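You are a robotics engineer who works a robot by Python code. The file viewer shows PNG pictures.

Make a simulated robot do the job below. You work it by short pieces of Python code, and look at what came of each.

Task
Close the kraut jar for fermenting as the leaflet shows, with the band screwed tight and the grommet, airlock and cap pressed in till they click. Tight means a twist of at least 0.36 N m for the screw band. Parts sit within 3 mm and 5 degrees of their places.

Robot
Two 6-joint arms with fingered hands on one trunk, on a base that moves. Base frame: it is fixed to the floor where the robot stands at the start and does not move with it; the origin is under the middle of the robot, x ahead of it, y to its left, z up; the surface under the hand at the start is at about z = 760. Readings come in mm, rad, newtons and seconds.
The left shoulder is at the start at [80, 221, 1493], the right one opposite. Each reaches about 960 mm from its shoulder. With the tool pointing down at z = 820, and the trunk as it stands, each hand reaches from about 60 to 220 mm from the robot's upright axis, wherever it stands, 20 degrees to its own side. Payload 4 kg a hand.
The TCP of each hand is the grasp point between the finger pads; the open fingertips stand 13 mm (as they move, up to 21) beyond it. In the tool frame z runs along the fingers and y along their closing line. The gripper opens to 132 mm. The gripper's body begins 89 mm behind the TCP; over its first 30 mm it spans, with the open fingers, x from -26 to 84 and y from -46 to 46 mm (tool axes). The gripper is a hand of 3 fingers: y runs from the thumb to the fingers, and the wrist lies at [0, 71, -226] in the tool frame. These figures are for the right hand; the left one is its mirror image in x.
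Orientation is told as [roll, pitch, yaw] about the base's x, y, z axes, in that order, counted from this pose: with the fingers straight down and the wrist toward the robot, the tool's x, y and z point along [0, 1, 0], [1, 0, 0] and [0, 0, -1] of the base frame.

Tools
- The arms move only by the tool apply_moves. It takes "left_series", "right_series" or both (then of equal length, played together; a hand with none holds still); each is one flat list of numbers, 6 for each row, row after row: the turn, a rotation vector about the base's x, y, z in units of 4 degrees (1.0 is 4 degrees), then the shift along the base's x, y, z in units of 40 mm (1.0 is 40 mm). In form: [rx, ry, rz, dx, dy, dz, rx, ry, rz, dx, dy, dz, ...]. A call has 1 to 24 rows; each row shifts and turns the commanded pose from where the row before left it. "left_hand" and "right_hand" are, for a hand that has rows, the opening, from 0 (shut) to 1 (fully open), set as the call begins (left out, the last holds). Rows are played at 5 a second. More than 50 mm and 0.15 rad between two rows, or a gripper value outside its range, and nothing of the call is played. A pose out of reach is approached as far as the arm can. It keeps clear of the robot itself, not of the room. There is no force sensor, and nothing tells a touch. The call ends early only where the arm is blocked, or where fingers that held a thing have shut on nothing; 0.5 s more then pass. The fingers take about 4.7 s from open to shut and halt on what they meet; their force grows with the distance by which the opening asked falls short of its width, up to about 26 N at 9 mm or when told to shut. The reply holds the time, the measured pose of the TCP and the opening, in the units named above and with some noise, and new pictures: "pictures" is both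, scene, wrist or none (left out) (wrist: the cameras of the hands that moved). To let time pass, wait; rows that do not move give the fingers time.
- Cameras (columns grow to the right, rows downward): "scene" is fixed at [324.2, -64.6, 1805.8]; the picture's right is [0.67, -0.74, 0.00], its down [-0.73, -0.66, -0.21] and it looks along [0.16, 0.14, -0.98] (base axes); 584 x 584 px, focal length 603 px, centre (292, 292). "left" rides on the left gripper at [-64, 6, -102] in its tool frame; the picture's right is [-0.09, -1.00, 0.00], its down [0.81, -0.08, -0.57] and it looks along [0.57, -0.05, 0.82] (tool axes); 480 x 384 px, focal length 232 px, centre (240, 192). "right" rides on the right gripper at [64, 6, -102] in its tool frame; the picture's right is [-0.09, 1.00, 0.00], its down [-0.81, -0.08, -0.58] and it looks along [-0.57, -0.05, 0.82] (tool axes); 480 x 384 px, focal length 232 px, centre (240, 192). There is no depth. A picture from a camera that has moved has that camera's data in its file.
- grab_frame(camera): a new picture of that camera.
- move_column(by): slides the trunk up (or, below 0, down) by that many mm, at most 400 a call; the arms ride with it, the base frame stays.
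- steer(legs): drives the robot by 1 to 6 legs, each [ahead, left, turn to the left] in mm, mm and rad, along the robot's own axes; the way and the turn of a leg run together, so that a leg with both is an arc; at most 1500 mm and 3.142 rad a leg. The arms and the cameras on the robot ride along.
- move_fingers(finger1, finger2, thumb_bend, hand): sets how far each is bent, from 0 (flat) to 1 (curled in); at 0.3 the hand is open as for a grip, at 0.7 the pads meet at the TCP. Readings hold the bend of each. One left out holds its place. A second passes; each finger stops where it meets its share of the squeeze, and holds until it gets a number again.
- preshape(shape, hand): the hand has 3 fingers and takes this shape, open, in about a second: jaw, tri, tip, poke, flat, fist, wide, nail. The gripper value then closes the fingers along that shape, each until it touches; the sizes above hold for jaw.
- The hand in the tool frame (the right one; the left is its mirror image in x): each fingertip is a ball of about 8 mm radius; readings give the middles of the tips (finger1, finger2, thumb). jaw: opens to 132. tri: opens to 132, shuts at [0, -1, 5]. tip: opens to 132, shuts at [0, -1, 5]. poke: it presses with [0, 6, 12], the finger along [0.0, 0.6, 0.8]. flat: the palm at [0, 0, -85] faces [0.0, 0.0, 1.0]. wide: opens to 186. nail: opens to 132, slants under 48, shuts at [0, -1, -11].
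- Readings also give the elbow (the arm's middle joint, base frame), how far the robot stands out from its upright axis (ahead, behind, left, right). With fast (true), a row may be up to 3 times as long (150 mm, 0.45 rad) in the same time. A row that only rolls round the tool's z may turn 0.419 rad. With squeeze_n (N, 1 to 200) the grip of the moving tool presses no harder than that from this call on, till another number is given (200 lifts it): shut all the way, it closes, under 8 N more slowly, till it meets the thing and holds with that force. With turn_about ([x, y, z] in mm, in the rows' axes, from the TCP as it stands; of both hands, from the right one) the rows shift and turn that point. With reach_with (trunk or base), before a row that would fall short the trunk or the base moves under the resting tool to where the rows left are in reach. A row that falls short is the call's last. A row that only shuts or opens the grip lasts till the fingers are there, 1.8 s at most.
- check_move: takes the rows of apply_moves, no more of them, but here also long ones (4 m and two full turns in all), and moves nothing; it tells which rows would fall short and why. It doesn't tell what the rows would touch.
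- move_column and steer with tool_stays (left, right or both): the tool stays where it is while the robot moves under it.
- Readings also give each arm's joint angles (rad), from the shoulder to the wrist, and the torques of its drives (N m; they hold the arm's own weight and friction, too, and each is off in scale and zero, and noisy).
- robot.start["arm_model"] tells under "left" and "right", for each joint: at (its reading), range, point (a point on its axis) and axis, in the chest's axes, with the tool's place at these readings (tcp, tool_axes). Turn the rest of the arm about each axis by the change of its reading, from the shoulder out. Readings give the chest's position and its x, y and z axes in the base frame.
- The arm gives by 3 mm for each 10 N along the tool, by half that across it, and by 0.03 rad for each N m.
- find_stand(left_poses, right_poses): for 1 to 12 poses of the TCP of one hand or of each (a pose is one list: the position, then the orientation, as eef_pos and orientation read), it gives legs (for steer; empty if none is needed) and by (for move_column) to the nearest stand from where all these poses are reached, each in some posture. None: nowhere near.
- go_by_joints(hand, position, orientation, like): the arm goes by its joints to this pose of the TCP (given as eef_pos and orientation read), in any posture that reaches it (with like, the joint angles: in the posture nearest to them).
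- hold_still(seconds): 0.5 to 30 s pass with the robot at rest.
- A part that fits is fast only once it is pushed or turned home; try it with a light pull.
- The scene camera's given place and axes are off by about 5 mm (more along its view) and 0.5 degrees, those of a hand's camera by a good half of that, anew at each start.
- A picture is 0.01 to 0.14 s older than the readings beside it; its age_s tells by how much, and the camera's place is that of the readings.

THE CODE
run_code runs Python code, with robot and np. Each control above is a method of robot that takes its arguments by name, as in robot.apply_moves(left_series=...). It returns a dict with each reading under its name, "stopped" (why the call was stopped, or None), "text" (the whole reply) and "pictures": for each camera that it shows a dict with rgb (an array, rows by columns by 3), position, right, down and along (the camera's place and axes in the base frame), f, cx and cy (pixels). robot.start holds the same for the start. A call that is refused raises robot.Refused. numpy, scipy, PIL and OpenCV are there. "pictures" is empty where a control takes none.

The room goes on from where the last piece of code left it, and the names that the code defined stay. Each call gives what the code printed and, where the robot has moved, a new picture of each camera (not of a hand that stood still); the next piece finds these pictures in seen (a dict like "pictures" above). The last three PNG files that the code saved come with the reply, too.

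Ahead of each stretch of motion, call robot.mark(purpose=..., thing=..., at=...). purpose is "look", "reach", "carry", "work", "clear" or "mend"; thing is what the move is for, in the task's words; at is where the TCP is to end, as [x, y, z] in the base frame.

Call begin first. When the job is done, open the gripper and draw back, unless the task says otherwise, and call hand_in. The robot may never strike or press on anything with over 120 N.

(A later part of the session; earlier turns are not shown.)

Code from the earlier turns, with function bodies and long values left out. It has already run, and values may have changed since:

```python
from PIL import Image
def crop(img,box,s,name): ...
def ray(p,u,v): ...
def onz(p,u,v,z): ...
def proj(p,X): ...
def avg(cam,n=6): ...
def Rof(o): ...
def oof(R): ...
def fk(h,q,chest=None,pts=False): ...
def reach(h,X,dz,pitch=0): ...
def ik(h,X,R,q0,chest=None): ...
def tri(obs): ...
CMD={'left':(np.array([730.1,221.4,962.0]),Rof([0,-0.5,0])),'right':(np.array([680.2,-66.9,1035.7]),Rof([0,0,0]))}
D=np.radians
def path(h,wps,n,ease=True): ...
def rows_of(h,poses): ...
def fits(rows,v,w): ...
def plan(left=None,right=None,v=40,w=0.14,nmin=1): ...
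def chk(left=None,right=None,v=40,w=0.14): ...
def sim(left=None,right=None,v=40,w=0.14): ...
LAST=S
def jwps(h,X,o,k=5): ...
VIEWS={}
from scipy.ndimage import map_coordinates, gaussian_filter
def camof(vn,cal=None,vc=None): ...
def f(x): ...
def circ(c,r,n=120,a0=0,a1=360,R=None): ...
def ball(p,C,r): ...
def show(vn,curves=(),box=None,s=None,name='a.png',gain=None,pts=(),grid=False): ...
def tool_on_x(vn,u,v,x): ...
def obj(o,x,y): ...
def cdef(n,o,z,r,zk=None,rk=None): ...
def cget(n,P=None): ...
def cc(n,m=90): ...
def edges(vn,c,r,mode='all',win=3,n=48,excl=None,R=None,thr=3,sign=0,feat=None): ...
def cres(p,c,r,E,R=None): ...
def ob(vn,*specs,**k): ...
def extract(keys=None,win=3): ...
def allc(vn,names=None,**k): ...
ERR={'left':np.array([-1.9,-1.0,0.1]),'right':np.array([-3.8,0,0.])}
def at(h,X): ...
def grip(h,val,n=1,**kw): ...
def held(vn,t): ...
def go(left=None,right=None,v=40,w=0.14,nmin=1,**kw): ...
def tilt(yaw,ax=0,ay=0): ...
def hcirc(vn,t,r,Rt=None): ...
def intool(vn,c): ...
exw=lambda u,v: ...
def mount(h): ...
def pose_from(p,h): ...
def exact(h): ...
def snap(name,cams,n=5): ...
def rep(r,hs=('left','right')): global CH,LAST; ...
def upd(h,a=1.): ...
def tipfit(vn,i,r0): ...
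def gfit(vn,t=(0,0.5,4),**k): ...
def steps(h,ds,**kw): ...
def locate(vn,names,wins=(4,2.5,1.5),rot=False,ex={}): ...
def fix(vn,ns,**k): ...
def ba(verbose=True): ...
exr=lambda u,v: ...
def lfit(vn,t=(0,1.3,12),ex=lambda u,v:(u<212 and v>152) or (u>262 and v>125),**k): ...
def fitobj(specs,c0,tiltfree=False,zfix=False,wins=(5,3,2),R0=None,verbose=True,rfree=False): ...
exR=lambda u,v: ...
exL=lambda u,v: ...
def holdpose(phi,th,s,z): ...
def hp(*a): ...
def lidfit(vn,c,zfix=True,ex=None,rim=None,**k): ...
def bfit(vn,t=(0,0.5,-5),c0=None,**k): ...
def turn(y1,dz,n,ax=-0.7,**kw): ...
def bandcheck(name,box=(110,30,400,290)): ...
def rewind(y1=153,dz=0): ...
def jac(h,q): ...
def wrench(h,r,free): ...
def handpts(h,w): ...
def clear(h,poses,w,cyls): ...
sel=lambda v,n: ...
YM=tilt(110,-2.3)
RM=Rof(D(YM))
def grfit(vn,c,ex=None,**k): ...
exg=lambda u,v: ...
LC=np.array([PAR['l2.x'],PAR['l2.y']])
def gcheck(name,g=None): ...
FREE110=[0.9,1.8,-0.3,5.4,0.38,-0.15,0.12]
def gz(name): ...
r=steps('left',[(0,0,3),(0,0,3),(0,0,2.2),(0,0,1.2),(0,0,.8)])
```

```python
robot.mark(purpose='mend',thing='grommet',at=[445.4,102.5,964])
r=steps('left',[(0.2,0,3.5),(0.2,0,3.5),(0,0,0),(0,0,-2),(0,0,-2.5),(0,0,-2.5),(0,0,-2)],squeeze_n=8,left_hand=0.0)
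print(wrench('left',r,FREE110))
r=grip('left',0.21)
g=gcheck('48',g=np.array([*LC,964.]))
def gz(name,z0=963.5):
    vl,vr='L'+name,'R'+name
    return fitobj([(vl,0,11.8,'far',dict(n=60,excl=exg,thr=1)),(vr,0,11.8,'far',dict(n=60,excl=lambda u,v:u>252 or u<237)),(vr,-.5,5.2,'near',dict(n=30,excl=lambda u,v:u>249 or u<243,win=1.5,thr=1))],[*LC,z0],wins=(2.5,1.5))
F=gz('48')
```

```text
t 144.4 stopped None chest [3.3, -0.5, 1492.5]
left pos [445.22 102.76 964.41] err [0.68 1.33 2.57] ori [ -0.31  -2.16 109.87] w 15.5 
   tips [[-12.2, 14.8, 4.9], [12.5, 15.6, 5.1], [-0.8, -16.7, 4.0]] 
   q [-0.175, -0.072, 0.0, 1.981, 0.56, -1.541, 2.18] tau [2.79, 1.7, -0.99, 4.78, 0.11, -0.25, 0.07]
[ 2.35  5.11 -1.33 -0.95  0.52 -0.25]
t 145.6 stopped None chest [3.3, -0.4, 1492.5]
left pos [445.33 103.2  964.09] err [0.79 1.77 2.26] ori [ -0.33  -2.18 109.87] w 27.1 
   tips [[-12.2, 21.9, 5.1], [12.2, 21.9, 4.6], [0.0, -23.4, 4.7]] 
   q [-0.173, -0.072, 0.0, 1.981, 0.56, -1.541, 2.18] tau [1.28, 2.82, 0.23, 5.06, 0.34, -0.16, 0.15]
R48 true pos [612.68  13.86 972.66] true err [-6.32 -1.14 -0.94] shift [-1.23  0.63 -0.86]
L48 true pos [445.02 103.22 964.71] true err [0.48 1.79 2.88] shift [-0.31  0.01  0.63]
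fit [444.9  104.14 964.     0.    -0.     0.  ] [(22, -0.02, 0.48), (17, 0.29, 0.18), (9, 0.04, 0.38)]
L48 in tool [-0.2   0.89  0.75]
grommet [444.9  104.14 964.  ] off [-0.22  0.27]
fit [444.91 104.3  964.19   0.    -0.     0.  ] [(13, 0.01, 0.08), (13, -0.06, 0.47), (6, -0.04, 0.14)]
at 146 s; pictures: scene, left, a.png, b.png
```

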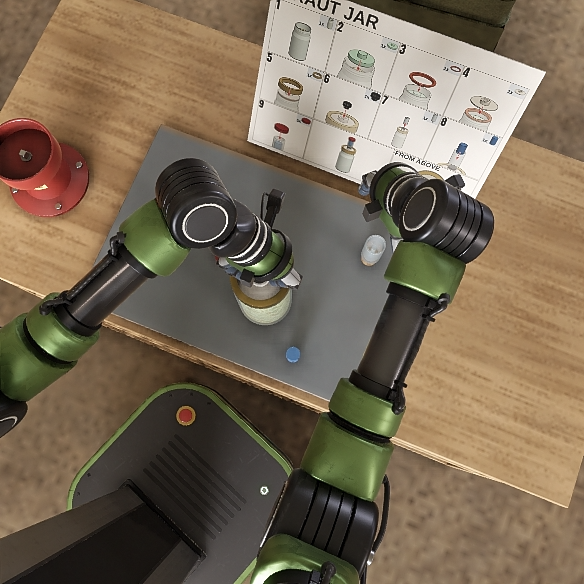

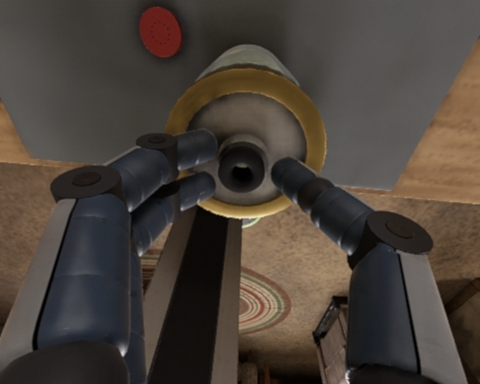

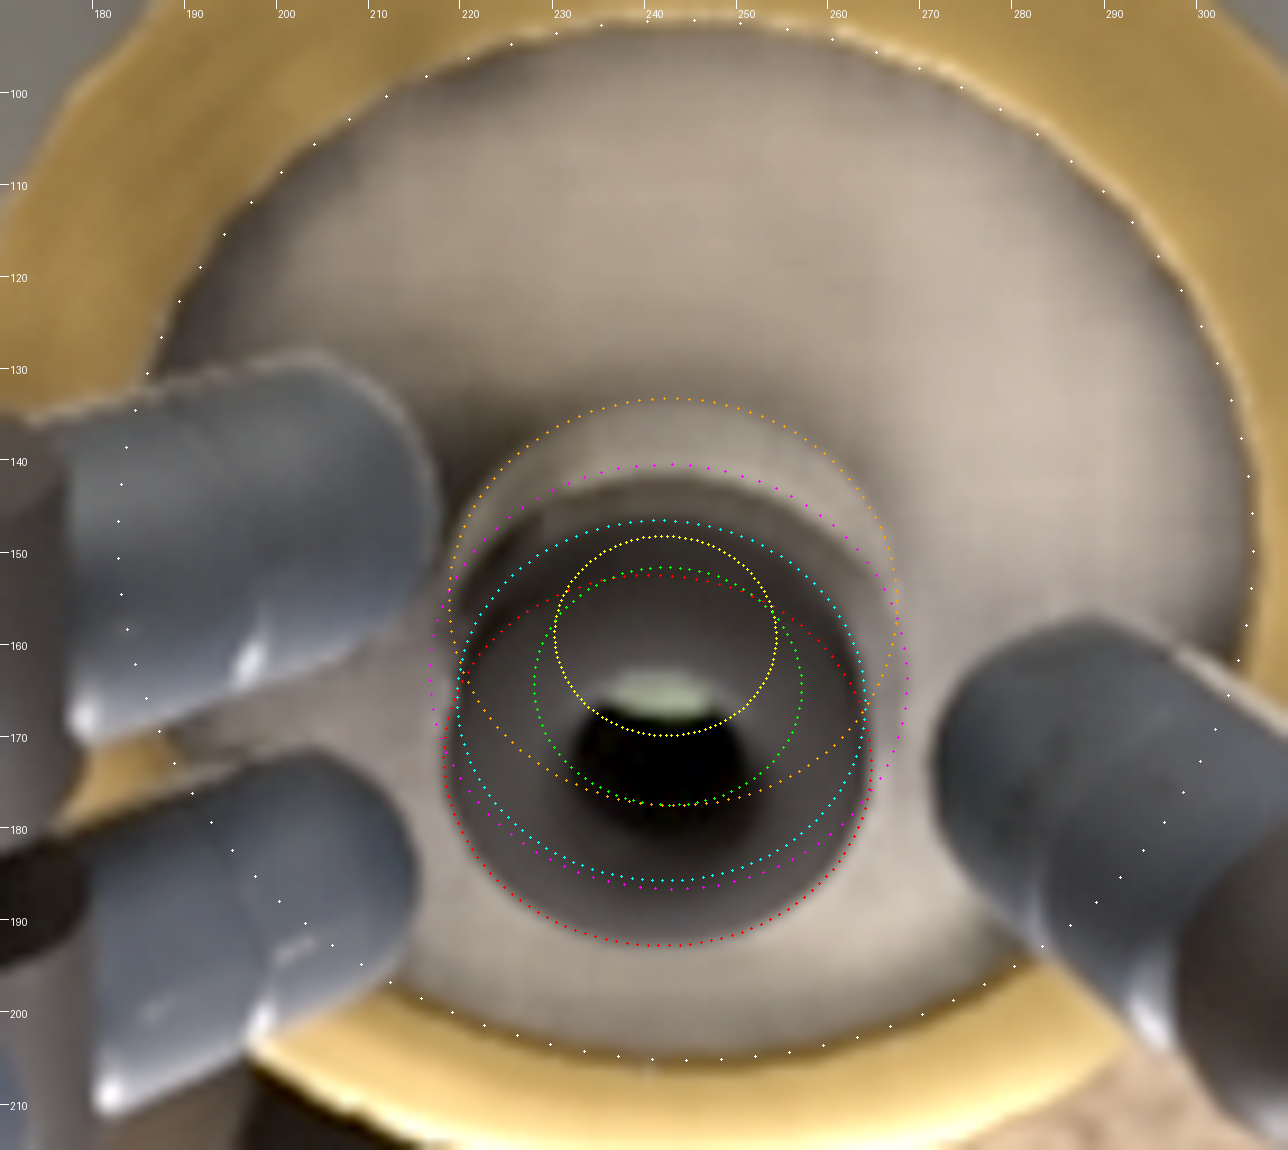

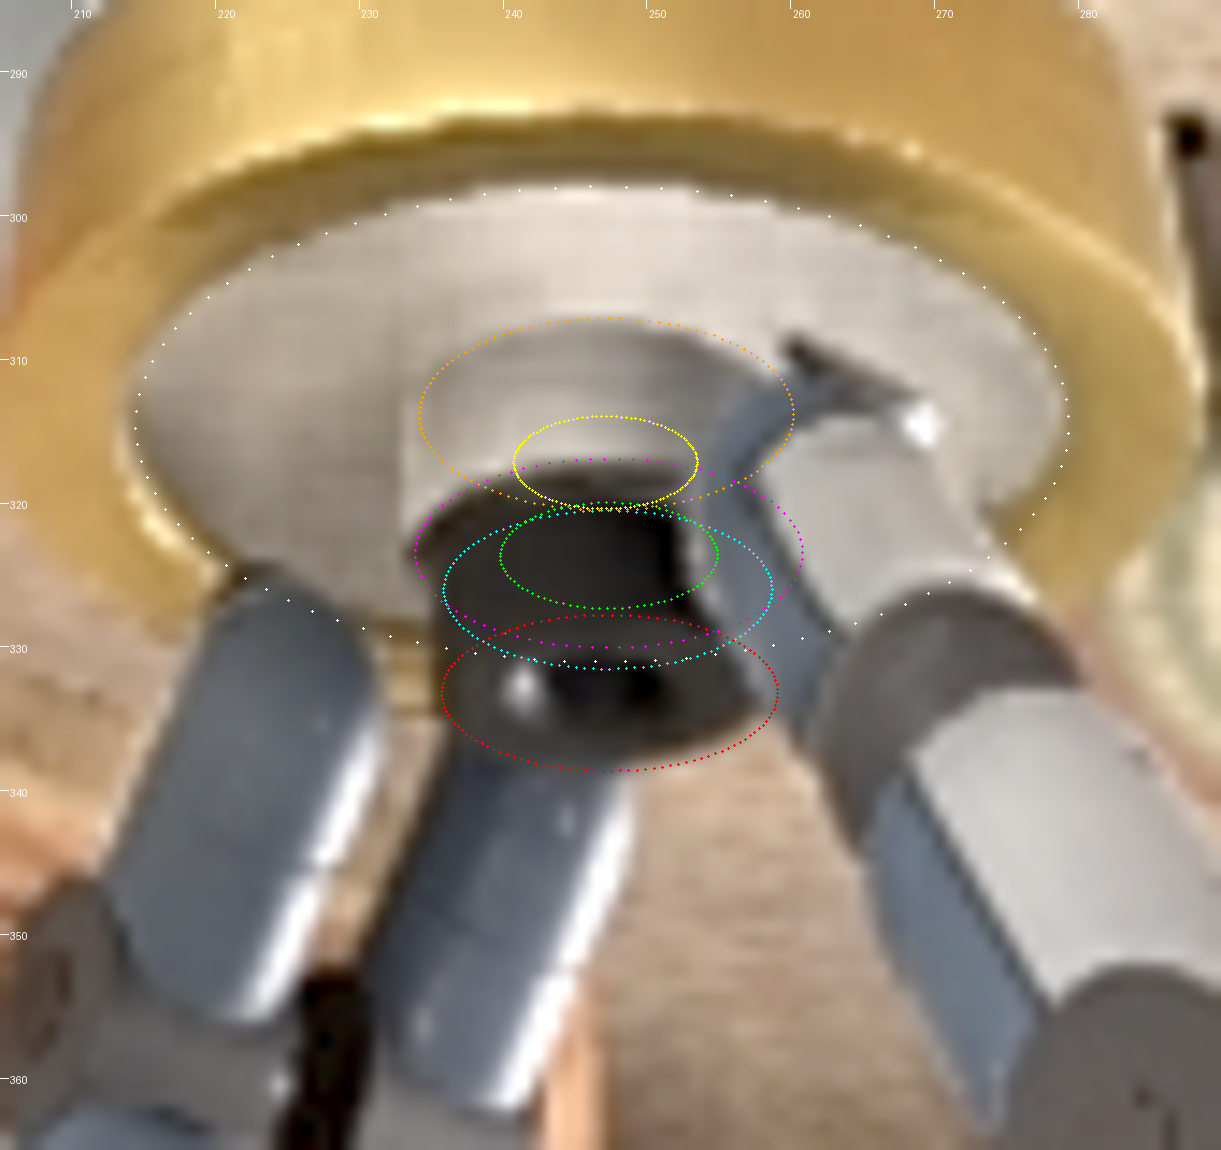

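```python
print(LAST['text']); print(list(VIEWS.keys())[-12:])
for k in ['scene','left','right']:
    p=robot.grab_frame(camera=k)['pictures'][k]
    Image.fromarray(p['rgb']).resize((p['rgb'].shape[1]*2,p['rgb'].shape[0]*2),Image.LANCZOS).save(f'/tmp/n_{k}.png')
```

```text
time_s: 145.6
left_eef_pos: [446.3, 103.3, 964.5]
left_orientation: [-0.003, -0.038, 1.917]
left_width: 27.1
left_shape: jaw
left_bend: [0.62, 0.62, 0.62]
left_fingertips: [[-12.2, 21.9, 5.1], [12.2, 21.9, 4.6], [0.0, -23.4, 4.7]]
left_joint angles: [-0.173, -0.072, 0.0, 1.981, 0.56, -1.541, 2.18]
left_joint torques: [1.28, 2.82, 0.23, 5.06, 0.34, -0.16, 0.15]
left_elbow: [88.9, 218.7, 1115.7]
right_eef_pos: [612.4, 13.2, 974.0]
right_orientation: [-0.005, -0.002, -2.006]
right_width: 118.8
right_shape: jaw
right_bend: [0.34, 0.34, 0.34]
right_fingertips: [[11.9, 67.9, 4.9], [-12.8, 67.2, 5.5], [-0.3, -68.3, 3.7]]
right_joint angles: [-0.326, 0.415, 0.0, 1.368, 0.504, -1.297, 2.318]
right_joint torques: [2.63, 16.36, 0.65, 7.49, 0.36, 0.2, -0.1]
right_elbow: [255.8, -161.0, 1165.7]
left joints allow a turn about the tool's z of: [0.698, -0.698]
trunk travel left (down, up): [-745.0, 95.0]
robot x, y, heading: [-0.3, -1.6, -0.0]
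stands out: [695.0, 290.0, 304.0, 311.0]
chest position: [3.3, -0.4, 1492.5]
chest axes: [[1.0, 0.0, -0.0023], [0.0, 1.0, -0.0003], [0.0023, 0.0003, 1.0]]
['L43', 'R43', 'L44', 'R44', 'L45', 'R45', 'L46', 'R46', 'L47', 'R47', 'L48', 'R48']
at 146 s; pictures: n_scene.png, n_left.png, n_right.png
```

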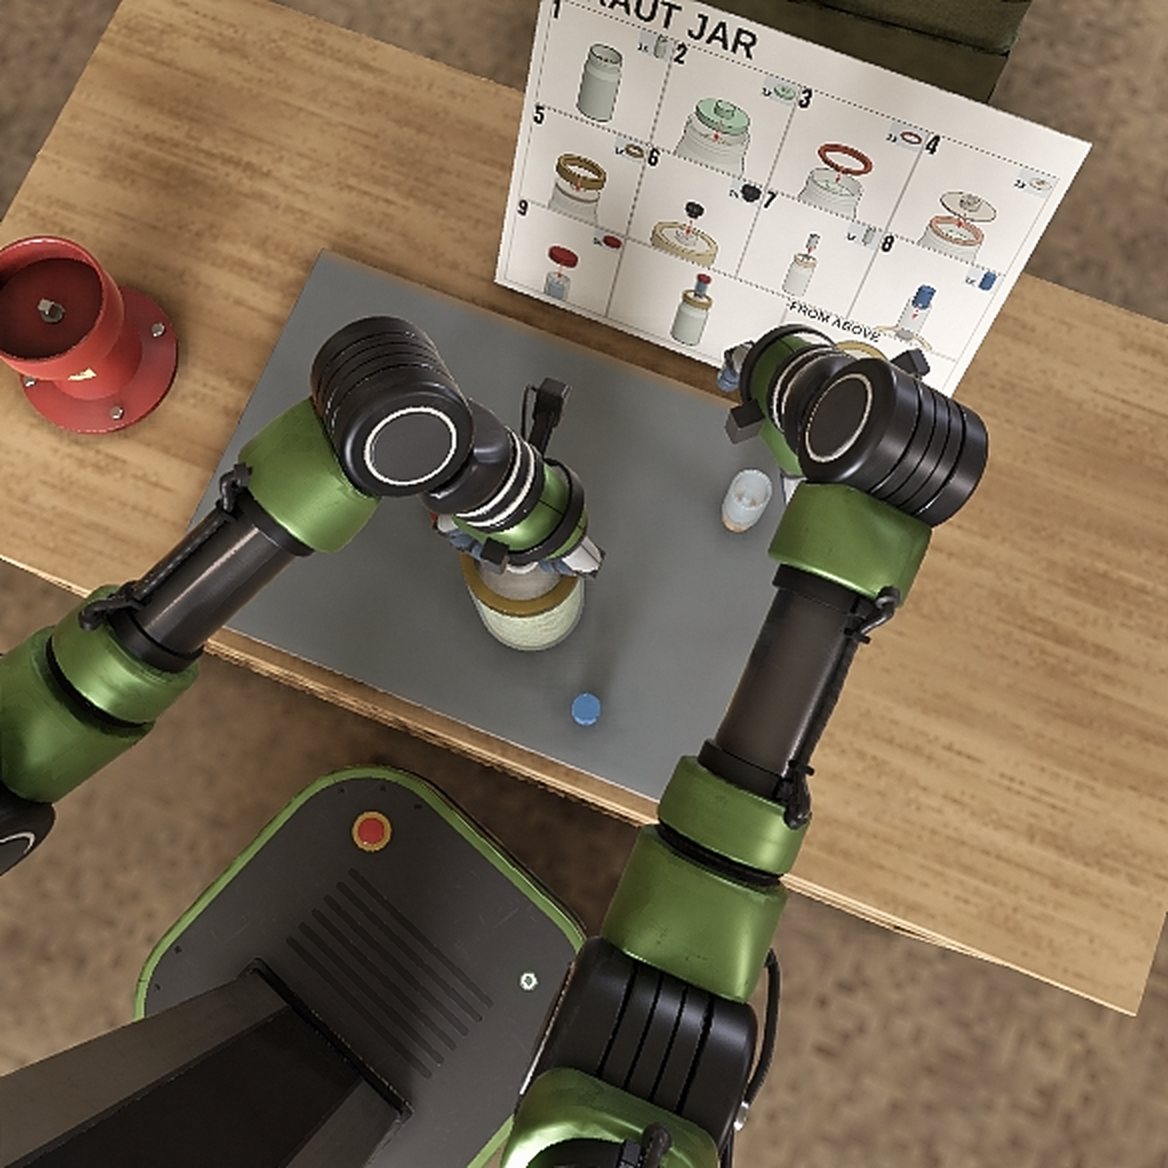

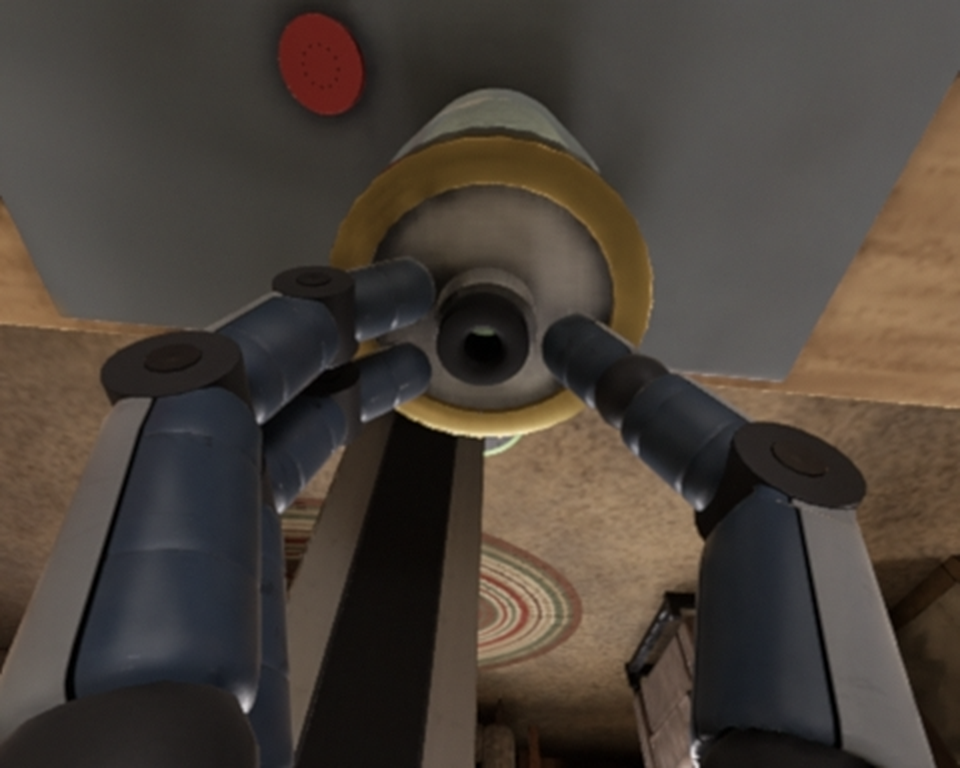

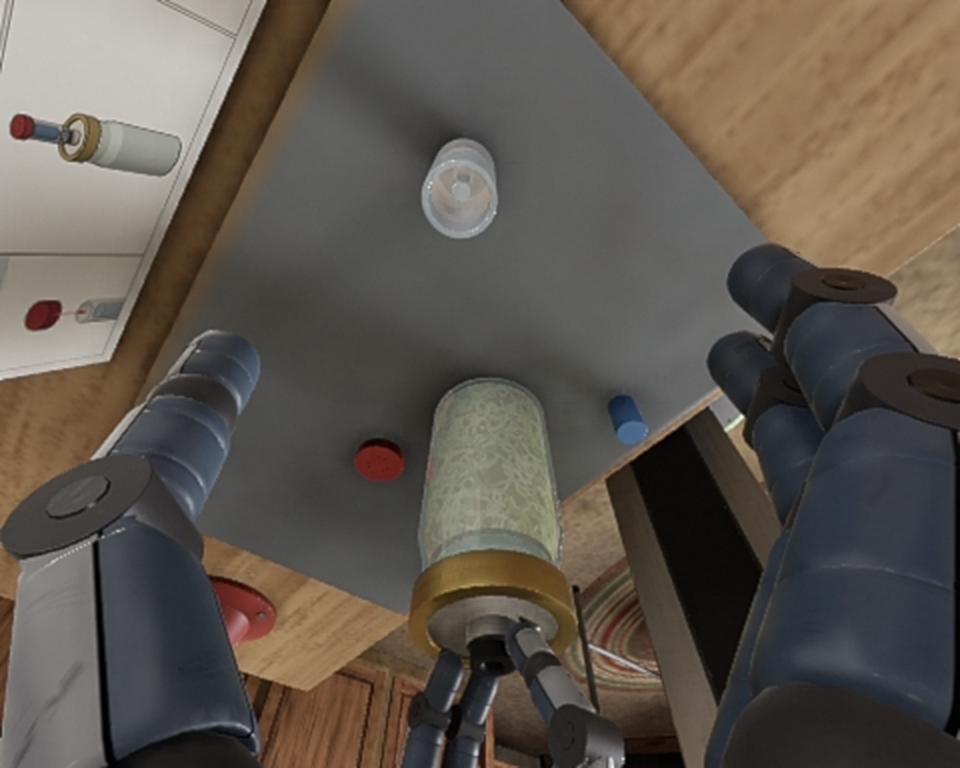

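```python
ERR['left']=np.array([0.6,1.2,1.8])
YP=(0,0,110); RP=Rof(D(np.array(YP,float)))
Gt=np.array([*LC,964.1]); XP=Gt-RP@[0,2.7,12.5]; print(XP)
robot.mark(purpose='work',thing='grommet',at=[float(v) for v in XP-[0,0,2]])
X0=CMD['left'][0]
r=go(left=[(X0+[0,0,12],YP)],v=8,nmin=2)
r=go(left=[(at('left',XP+[0,0,3.5]),YP)],v=8,nmin=4,left_hand=0.0,squeeze_n=200)
snap('49',['left','right'])
fix('R49',['airT:far','capT','floT','b2I:near'])
exb=lambda u,v:(u<240 and 115<v<232) or (u>240 and v>150)
fix('L49',['b2I:near','capT','b2T:far'],ex={'b2T':exb,'b2I':exb})
cs=[circ(Gt,11.8),cc('l2T'),cc('b2I')]
show('L49',cs,box=(160,70,320,215),gain=.7,grid=True)
show('R49',cs,box=(205,285,290,365),gain=.7,name='b.png',grid=True)
```

```text
[446.04 101.34 976.6 ]
t 146.6 stopped None chest [3.3, -0.4, 1492.5]
left pos [445.   103.83 975.77] err [0.46 2.41 1.94] ori [ -0.3   -0.01 109.86] w 27.2 
   tips [[-12.2, 21.9, 5.1], [12.2, 21.9, 4.6], [0.0, -23.4, 4.7]] 
   q [-0.152, -0.08, 0.0, 2.014, 0.597, -1.552, 2.175] tau [0.94, 2.14, -0.64, 5.48, 0.43, -0.28, 0.17]
t 147.9 stopped None chest [3.3, -0.4, 1492.5]
left pos [445.42 100.29 981.64] err [-0.02  0.15  3.34] ori [ -0.34   0.11 109.83] w 0.1 
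   tips [[-12.5, 4.6, 5.7], [11.9, 6.3, 4.9], [0.1, -5.8, 4.1]] 
   q [-0.161, -0.073, 0.0, 2.023, 0.593, -1.56, 2.189] tau [1.22, 2.55, -0.42, 5.07, 0.38, -0.08, 0.03]
R49 true pos [612.62  13.8  972.55] true err [-6.38 -1.2  -1.05] shift [-1.28  0.57 -0.88]
L49 true pos [445.46 100.99 982.  ] true err [0.01 0.85 3.7 ] shift [0.03 0.69 0.36]
at 148 s; pictures: scene, left, a.png, b.png
```

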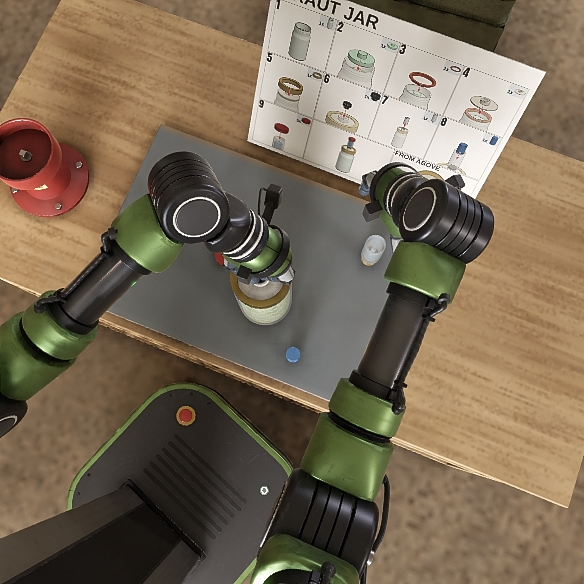

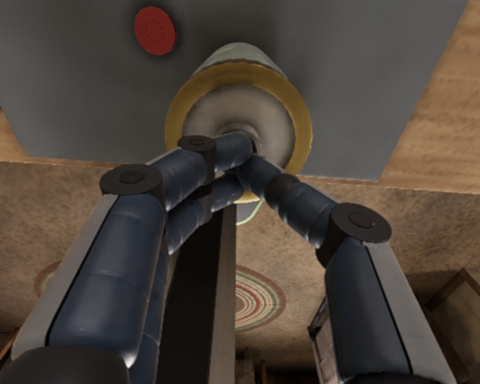

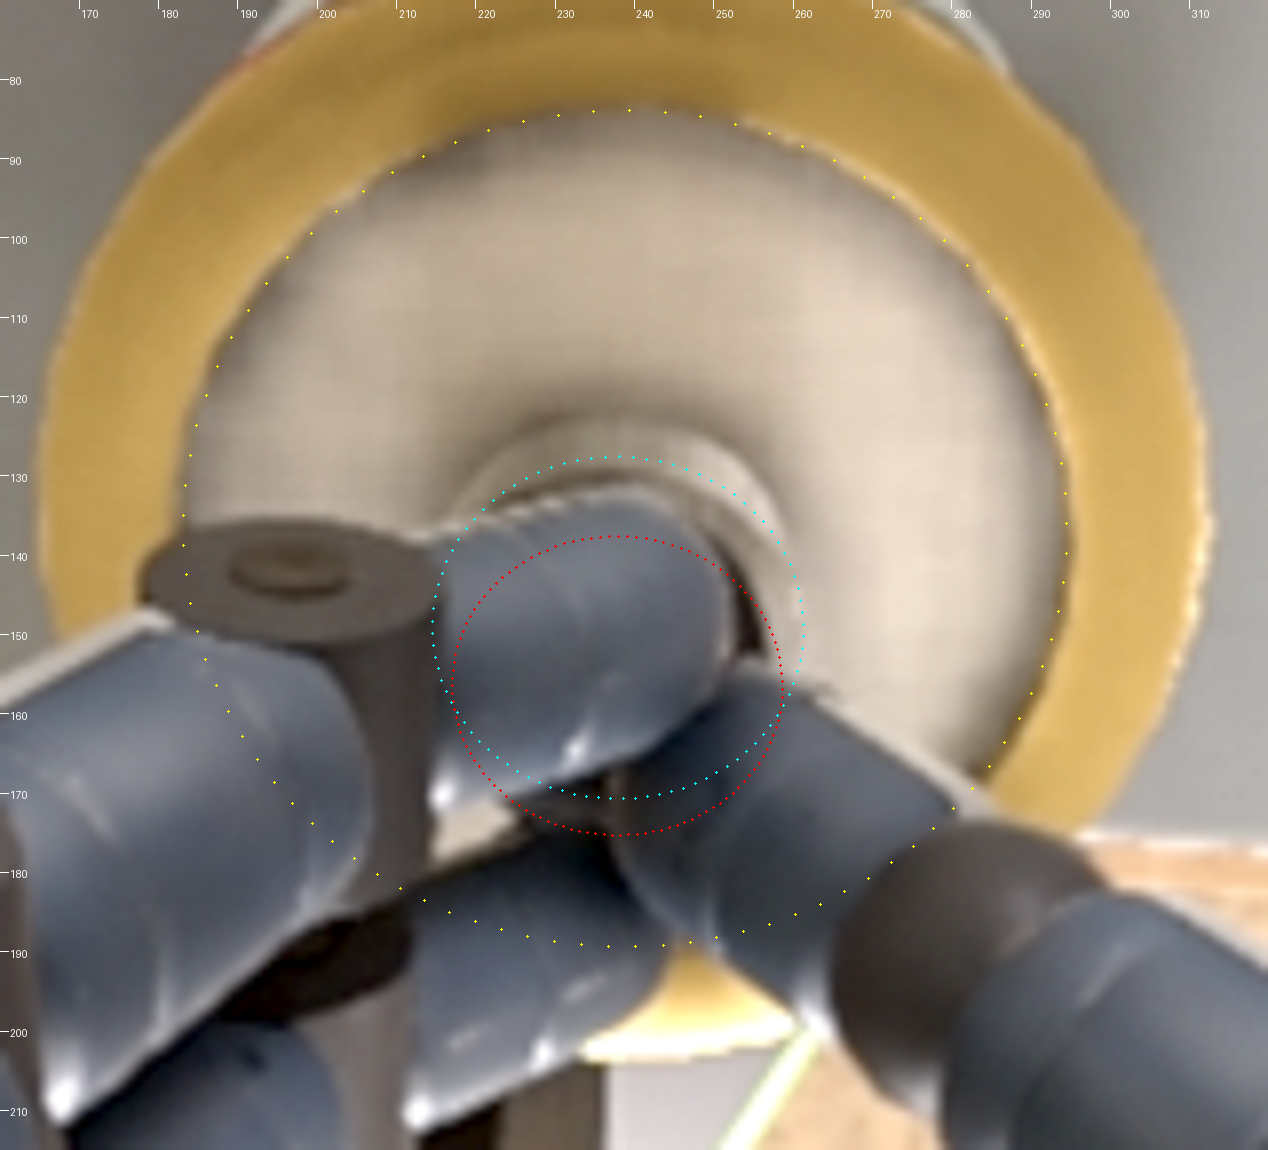

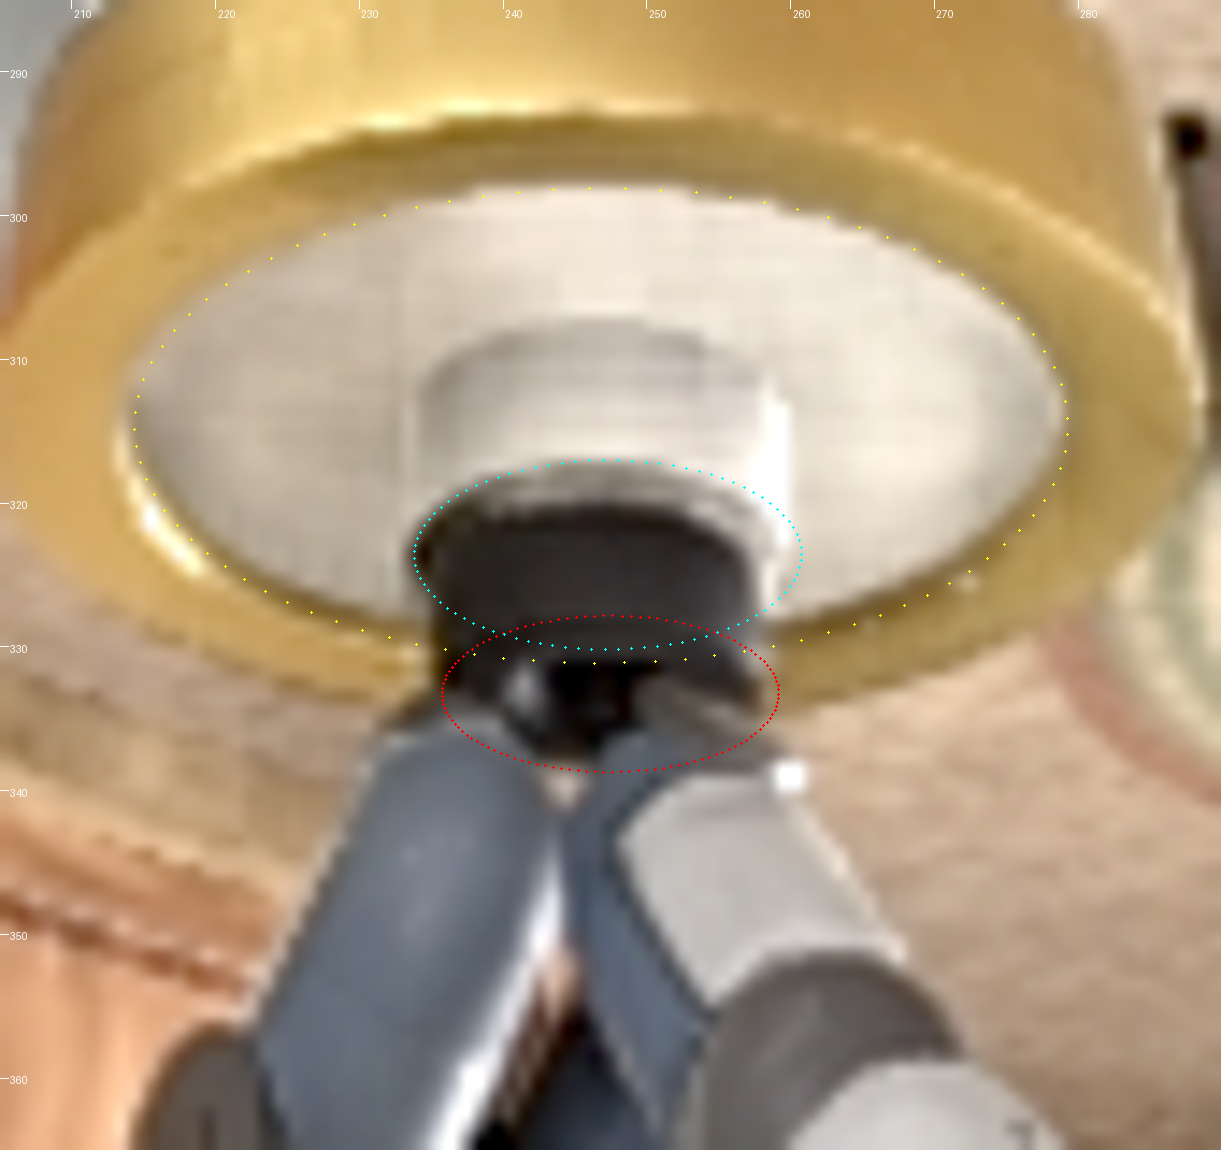

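```python
FREE=np.array(LAST['left_joint torques'])
r=steps('left',[(0,1.2,-3),(0,0,-3),(0,0,-2.5),(0,0,-2.5),(0,0,-2.5),(0,0,-2)])
print(wrench('left',r,FREE), wrench('left',r,FREE110))
snap('50',['left','right'])
fix('R50',['airT:far','capT','floT','b2I:near'])
exb=lambda u,v:(u<250 and 125<v<232) or (u>240 and v>150)
fix('L50',['b2I:near','capT','b2T:far'],ex={'b2T':exb,'b2I':exb})
show('L50',cs,box=(160,70,320,215),gain=.7,grid=True)
show('R50',cs,box=(205,285,290,365),gain=.7,name='b.png',grid=True)
```

```text
t 149.5 stopped None chest [1.0, -0.1, 1493.8]
left pos [447.72 104.88 971.79] err [2.28 3.55 8.99] ori [ -0.56   0.12 109.85] w 0.1 
   tips [[-12.6, 1.7, 3.3], [12.4, 0.7, 2.2], [0.2, 0.3, 0.1]] 
   q [-0.152, -0.075, 0.0, 1.998, 0.595, -1.539, 2.166] tau [-1.1, -2.81, -1.4, -0.31, 0.51, 0.09, -0.1]
[ -0.46  -6.58 -16.63   0.24  -0.75   0.15] [  2.55  -6.   -17.22   0.07  -0.2   -0.1 ]
R50 true pos [611.74  14.83 973.38] true err [-7.26 -0.17 -0.22] shift [0.31 0.74 0.57]
L50 true pos [446.06 104.63 973.09] true err [ 0.61  3.29 10.29] shift [-1.67 -0.26  1.3 ]
at 149 s; pictures: scene, left, a.png, b.png
```

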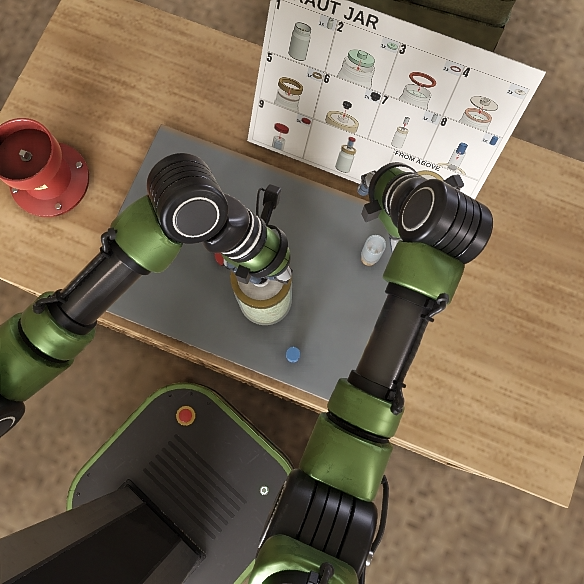

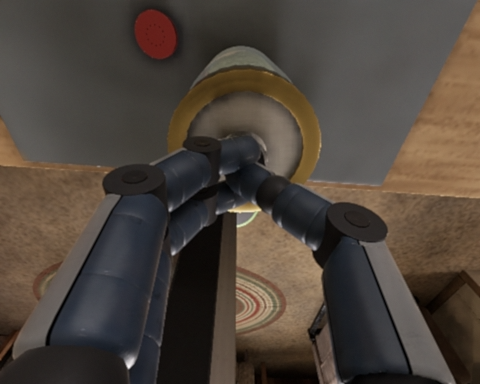

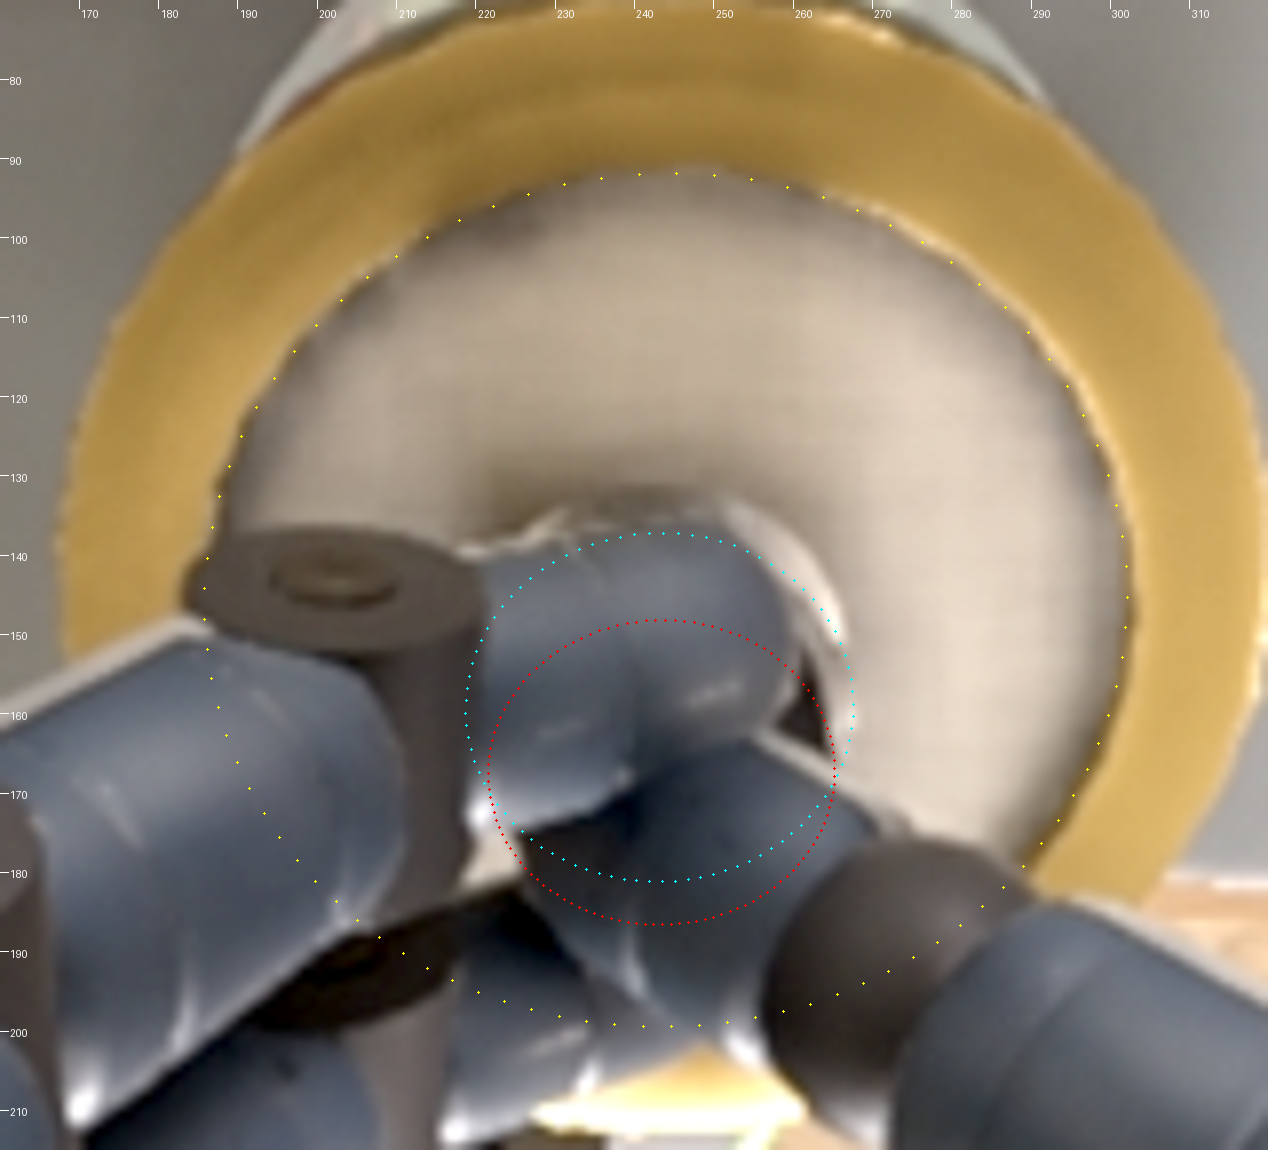

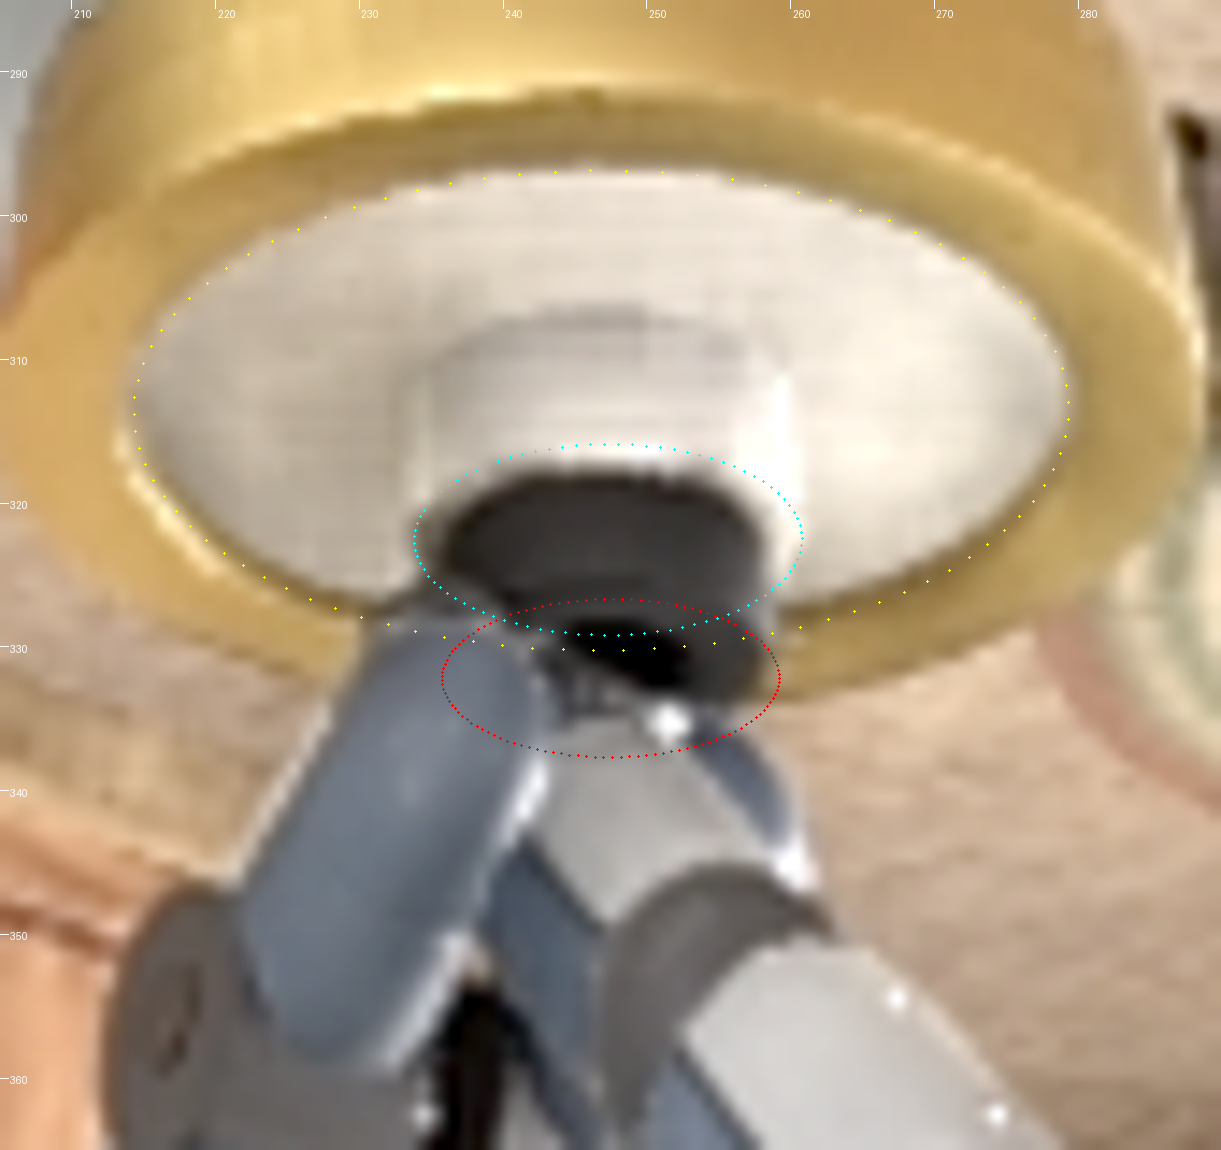

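```python
r=steps('left',[(0,-.7,-2),(0,-.7,-2)])
print(wrench('left',r,FREE), wrench('left',r,FREE110))
snap('51',['left','right'])
fix('R51',['airT:far','capT','floT','b2I:near'])
fix('L51',['b2I:near','capT','b2T:far'],ex={'b2T':exb,'b2I':exb})
def zprof(vn,c,r,zs,da=35):
    p=camof(vn); d=p['position'][:2]-np.array(c); a0=np.arctan2(d[1],d[0]); a=a0+D(np.linspace(-da,da,21))
    img=(p['rgb'].astype(float)).mean(2); out=[]
    for z in zs:
        U=proj(p,np.c_[c[0]+r*np.cos(a),c[1]+r*np.sin(a),0*a+z])-.5
        out.append(map_coordinates(img,[U[:,1],U[:,0]],order=1).mean())
    return np.array(out)
zs=np.arange(950,962,.5); print(zs)
for vn in ['R44','R45','R46','R47','R48','R49','R50','R51']: print(vn,zprof(vn,LC,11.8,zs).round())
cs=[circ([*LC,961.8],11.8),cc('l2T'),cc('b2I'),circ([*LC,954.8],11.8)]
show('R51',cs,box=(205,285,290,365),gain=.7,name='b.png',grid=True)
```

```text
t 150.4 stopped None chest [-0.5, 0.7, 1491.9]
left pos [447.08 102.5  970.34] err [ 1.64  2.56 11.54] ori [ -0.7    0.11 109.94] w 0.1 
   tips [[-11.5, 1.4, 2.0], [11.5, 2.2, 2.0], [0.2, 0.3, 0.1]] 
   q [-0.154, -0.075, 0.0, 1.995, 0.595, -1.534, 2.164] tau [-1.36, -5.88, 0.47, -1.51, 0.4, -0.1, -0.07]
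[ -5.34  -6.47 -20.88   0.09  -1.82   0.43] [ -2.33  -5.9  -21.48  -0.08  -1.27   0.19]
R51 true pos [611.95  14.79 973.77] true err [-7.05 -0.21  0.17] shift [0.47 0.69 0.98]
L51 true pos [446.02 104.51 969.73] true err [ 0.58  4.57 10.93] shift [-1.1   1.83 -0.35]
[950.  950.5 951.  951.5 952.  952.5 953.  953.5 954.  954.5 955.  955.5
 956.  956.5 957.  957.5 958.  958.5 959.  959.5 960.  960.5 961.  961.5]
R44 [105. 106. 106. 108. 111. 111. 105.  92.  71.  56.  52.  50.  43.  33.
  22.  16.  15.  16.  17.  18.  19.  20.  22.  25.]
R45 [87. 87. 86. 86. 88. 88. 82. 69. 50. 34. 28. 25. 24. 23. 23. 23. 24. 25.
 25. 25. 26. 27. 27. 28.]
R46 [80. 81. 80. 80. 81. 82. 74. 62. 48. 36. 32. 30. 28. 25. 23. 23. 23. 24.
 24. 25. 25. 26. 27. 27.]
R47 [104. 104. 104. 106. 108. 107. 102.  88.  71.  63.  61.  57.  49.  36.
  23.  18.  16.  18.  21.  21.  22.  25.  28.  27.]
R48 [80. 80. 81. 83. 85. 86. 83. 68. 48. 35. 28. 27. 26. 22. 18. 17. 16. 17.
 18. 18. 18. 17. 17. 17.]
R49 [114. 115. 116. 120. 123. 123. 121. 104.  81.  69.  64.  62.  56.  41.
  25.  17.  14.  14.  16.  16.  17.  17.  18.  18.]
R50 [111. 114. 117. 116. 116. 118. 120. 121. 117.  97.  68.  42.  22.  14.
  13.  14.  15.  16.  16.  17.  17.  18.  19.  19.]
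R51 [113. 116. 119. 120. 120. 121. 123. 121. 113.  98.  68.  40.  23.  13.
  13.  15.  16.  16.  17.  17.  17.  18.  19.  19.]
at 150 s; pictures: scene, b.png
```

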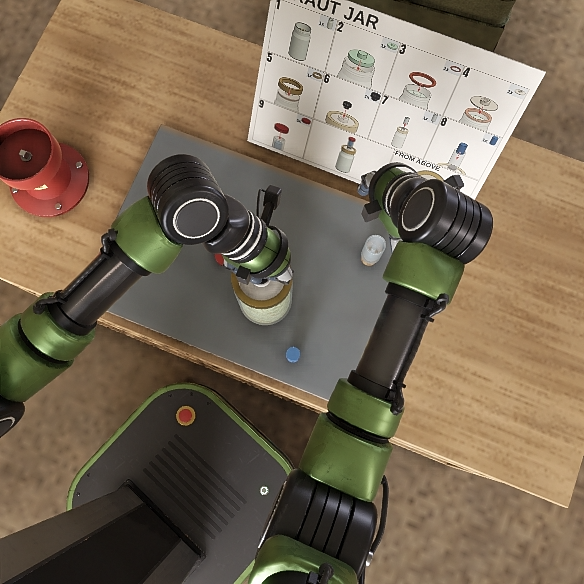

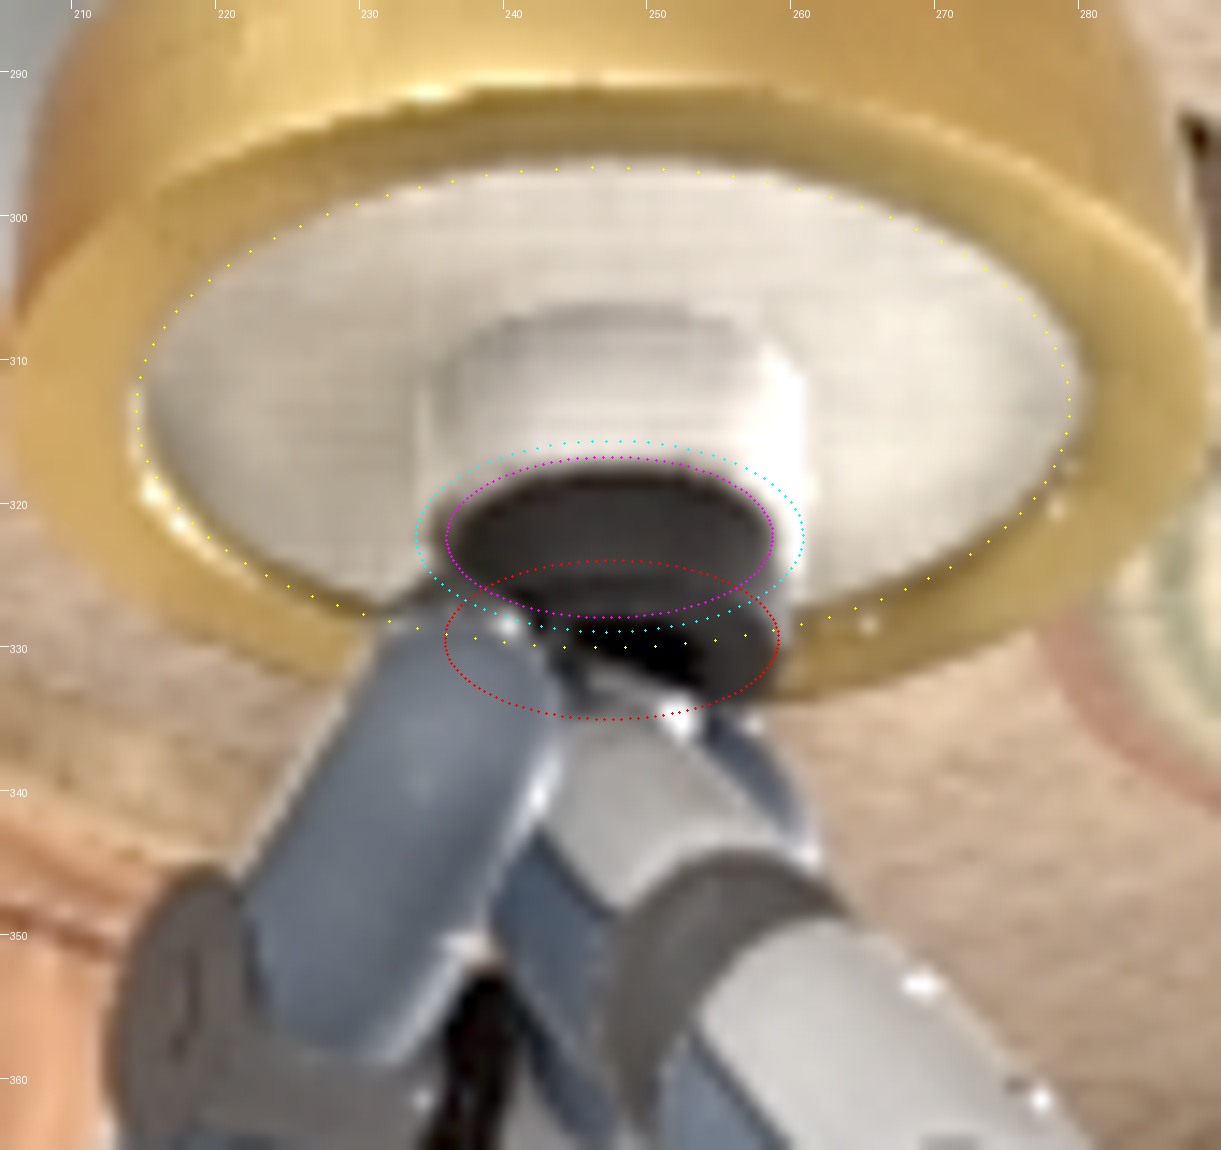

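```python
ERR['left']=np.array([0.4,1.4,2.6])
Gs=np.array([*LC,962.0]); XG=Gs-RM@[0,0.9,3.0]; print(XG)
robot.mark(purpose='work',thing='grommet',at=[float(v) for v in XG])
X0=CMD['left'][0]
r=go(left=[(X0+[0,1,9],YP),(at('left',XG+[0,0,11]),YM)],v=8,nmin=3)
r=grip('left',0.21)
r=go(left=[(at('left',XG),YM)],v=5,nmin=3)
def seat(name):
    snap(name,['left','right']); vl,vr='L'+name,'R'+name
    fix(vr,['airT:far','capT','floT','b2I:near'])
    exb=lambda u,v:(u<232 and 125<v<232) or (u>256 and v>150)
    fix(vl,['b2I:near','capT','b2T:far'],ex={'b2T':exb,'b2I':exb})
    print(zs); print(zprof(vr,LC,11.8,zs).round()); print('in tool',intool(vl,Gs))
    show(vl,cs,box=(170,90,310,215),gain=.7,grid=True)
    show(vr,cs,box=(205,285,290,365),gain=.7,name='b.png',grid=True)
seat('52')
```

```text
[445.47 102.92 964.96]
t 151.7 stopped None chest [4.4, 0.7, 1491.8]
left pos [446.1  102.04 976.31] err [1.03 0.52 2.94] ori [ -0.13  -2.06 109.9 ] w 0.1 
   tips [[-12.0, 1.5, 3.2], [12.0, 0.7, 2.7], [-0.6, 0.4, 0.9]] 
   q [-0.175, -0.065, 0.0, 2.007, 0.562, -1.569, 2.199] tau [0.7, 1.49, -0.91, 5.21, 0.33, -0.22, 0.01]
t 153.1 stopped None chest [4.6, 0.7, 1491.9]
left pos [446.28 102.11 976.02] err [1.21 0.59 2.66] ori [ -0.12  -2.06 109.92] w 29.3 
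   tips [[-12.4, 22.5, 5.7], [11.9, 22.4, 6.8], [-0.6, -24.3, 4.3]] 
   q [-0.173, -0.065, 0.0, 2.005, 0.562, -1.569, 2.199] tau [0.69, 2.57, -1.09, 5.71, 0.3, -0.18, 0.03]
t 154.1 stopped None chest [4.7, 0.7, 1491.9]
left pos [444.9  102.13 964.09] err [-0.17  0.61  1.73] ori [ -0.06  -2.06 109.96] w 29.8 
   tips [[-11.2, 21.8, 5.0], [11.9, 22.4, 6.8], [-0.6, -24.3, 4.3]] 
   q [-0.176, -0.073, 0.0, 1.981, 0.562, -1.539, 2.182] tau [0.1, 1.69, -0.97, 4.55, 0.31, -0.13, 0.03]
R52 true pos [612.6   13.86 972.7 ] true err [-6.4  -1.14 -0.9 ] shift [ 0.75  0.63 -0.41]
L52 true pos [444.5  102.02 964.9 ] true err [-0.57  0.5   2.54] shift [-0.4  -0.11  0.82]
[950.  950.5 951.  951.5 952.  952.5 953.  953.5 954.  954.5 955.  955.5
 956.  956.5 957.  957.5 958.  958.5 959.  959.5 960.  960.5 961.  961.5]
[84. 85. 85. 87. 89. 88. 85. 74. 56. 42. 28. 17. 12. 10. 10. 11. 11. 12.
 12. 13. 12. 12. 12. 13.]
in tool [-1.22  1.43  2.96]
at 154 s; pictures: scene, left, a.png, b.png
```

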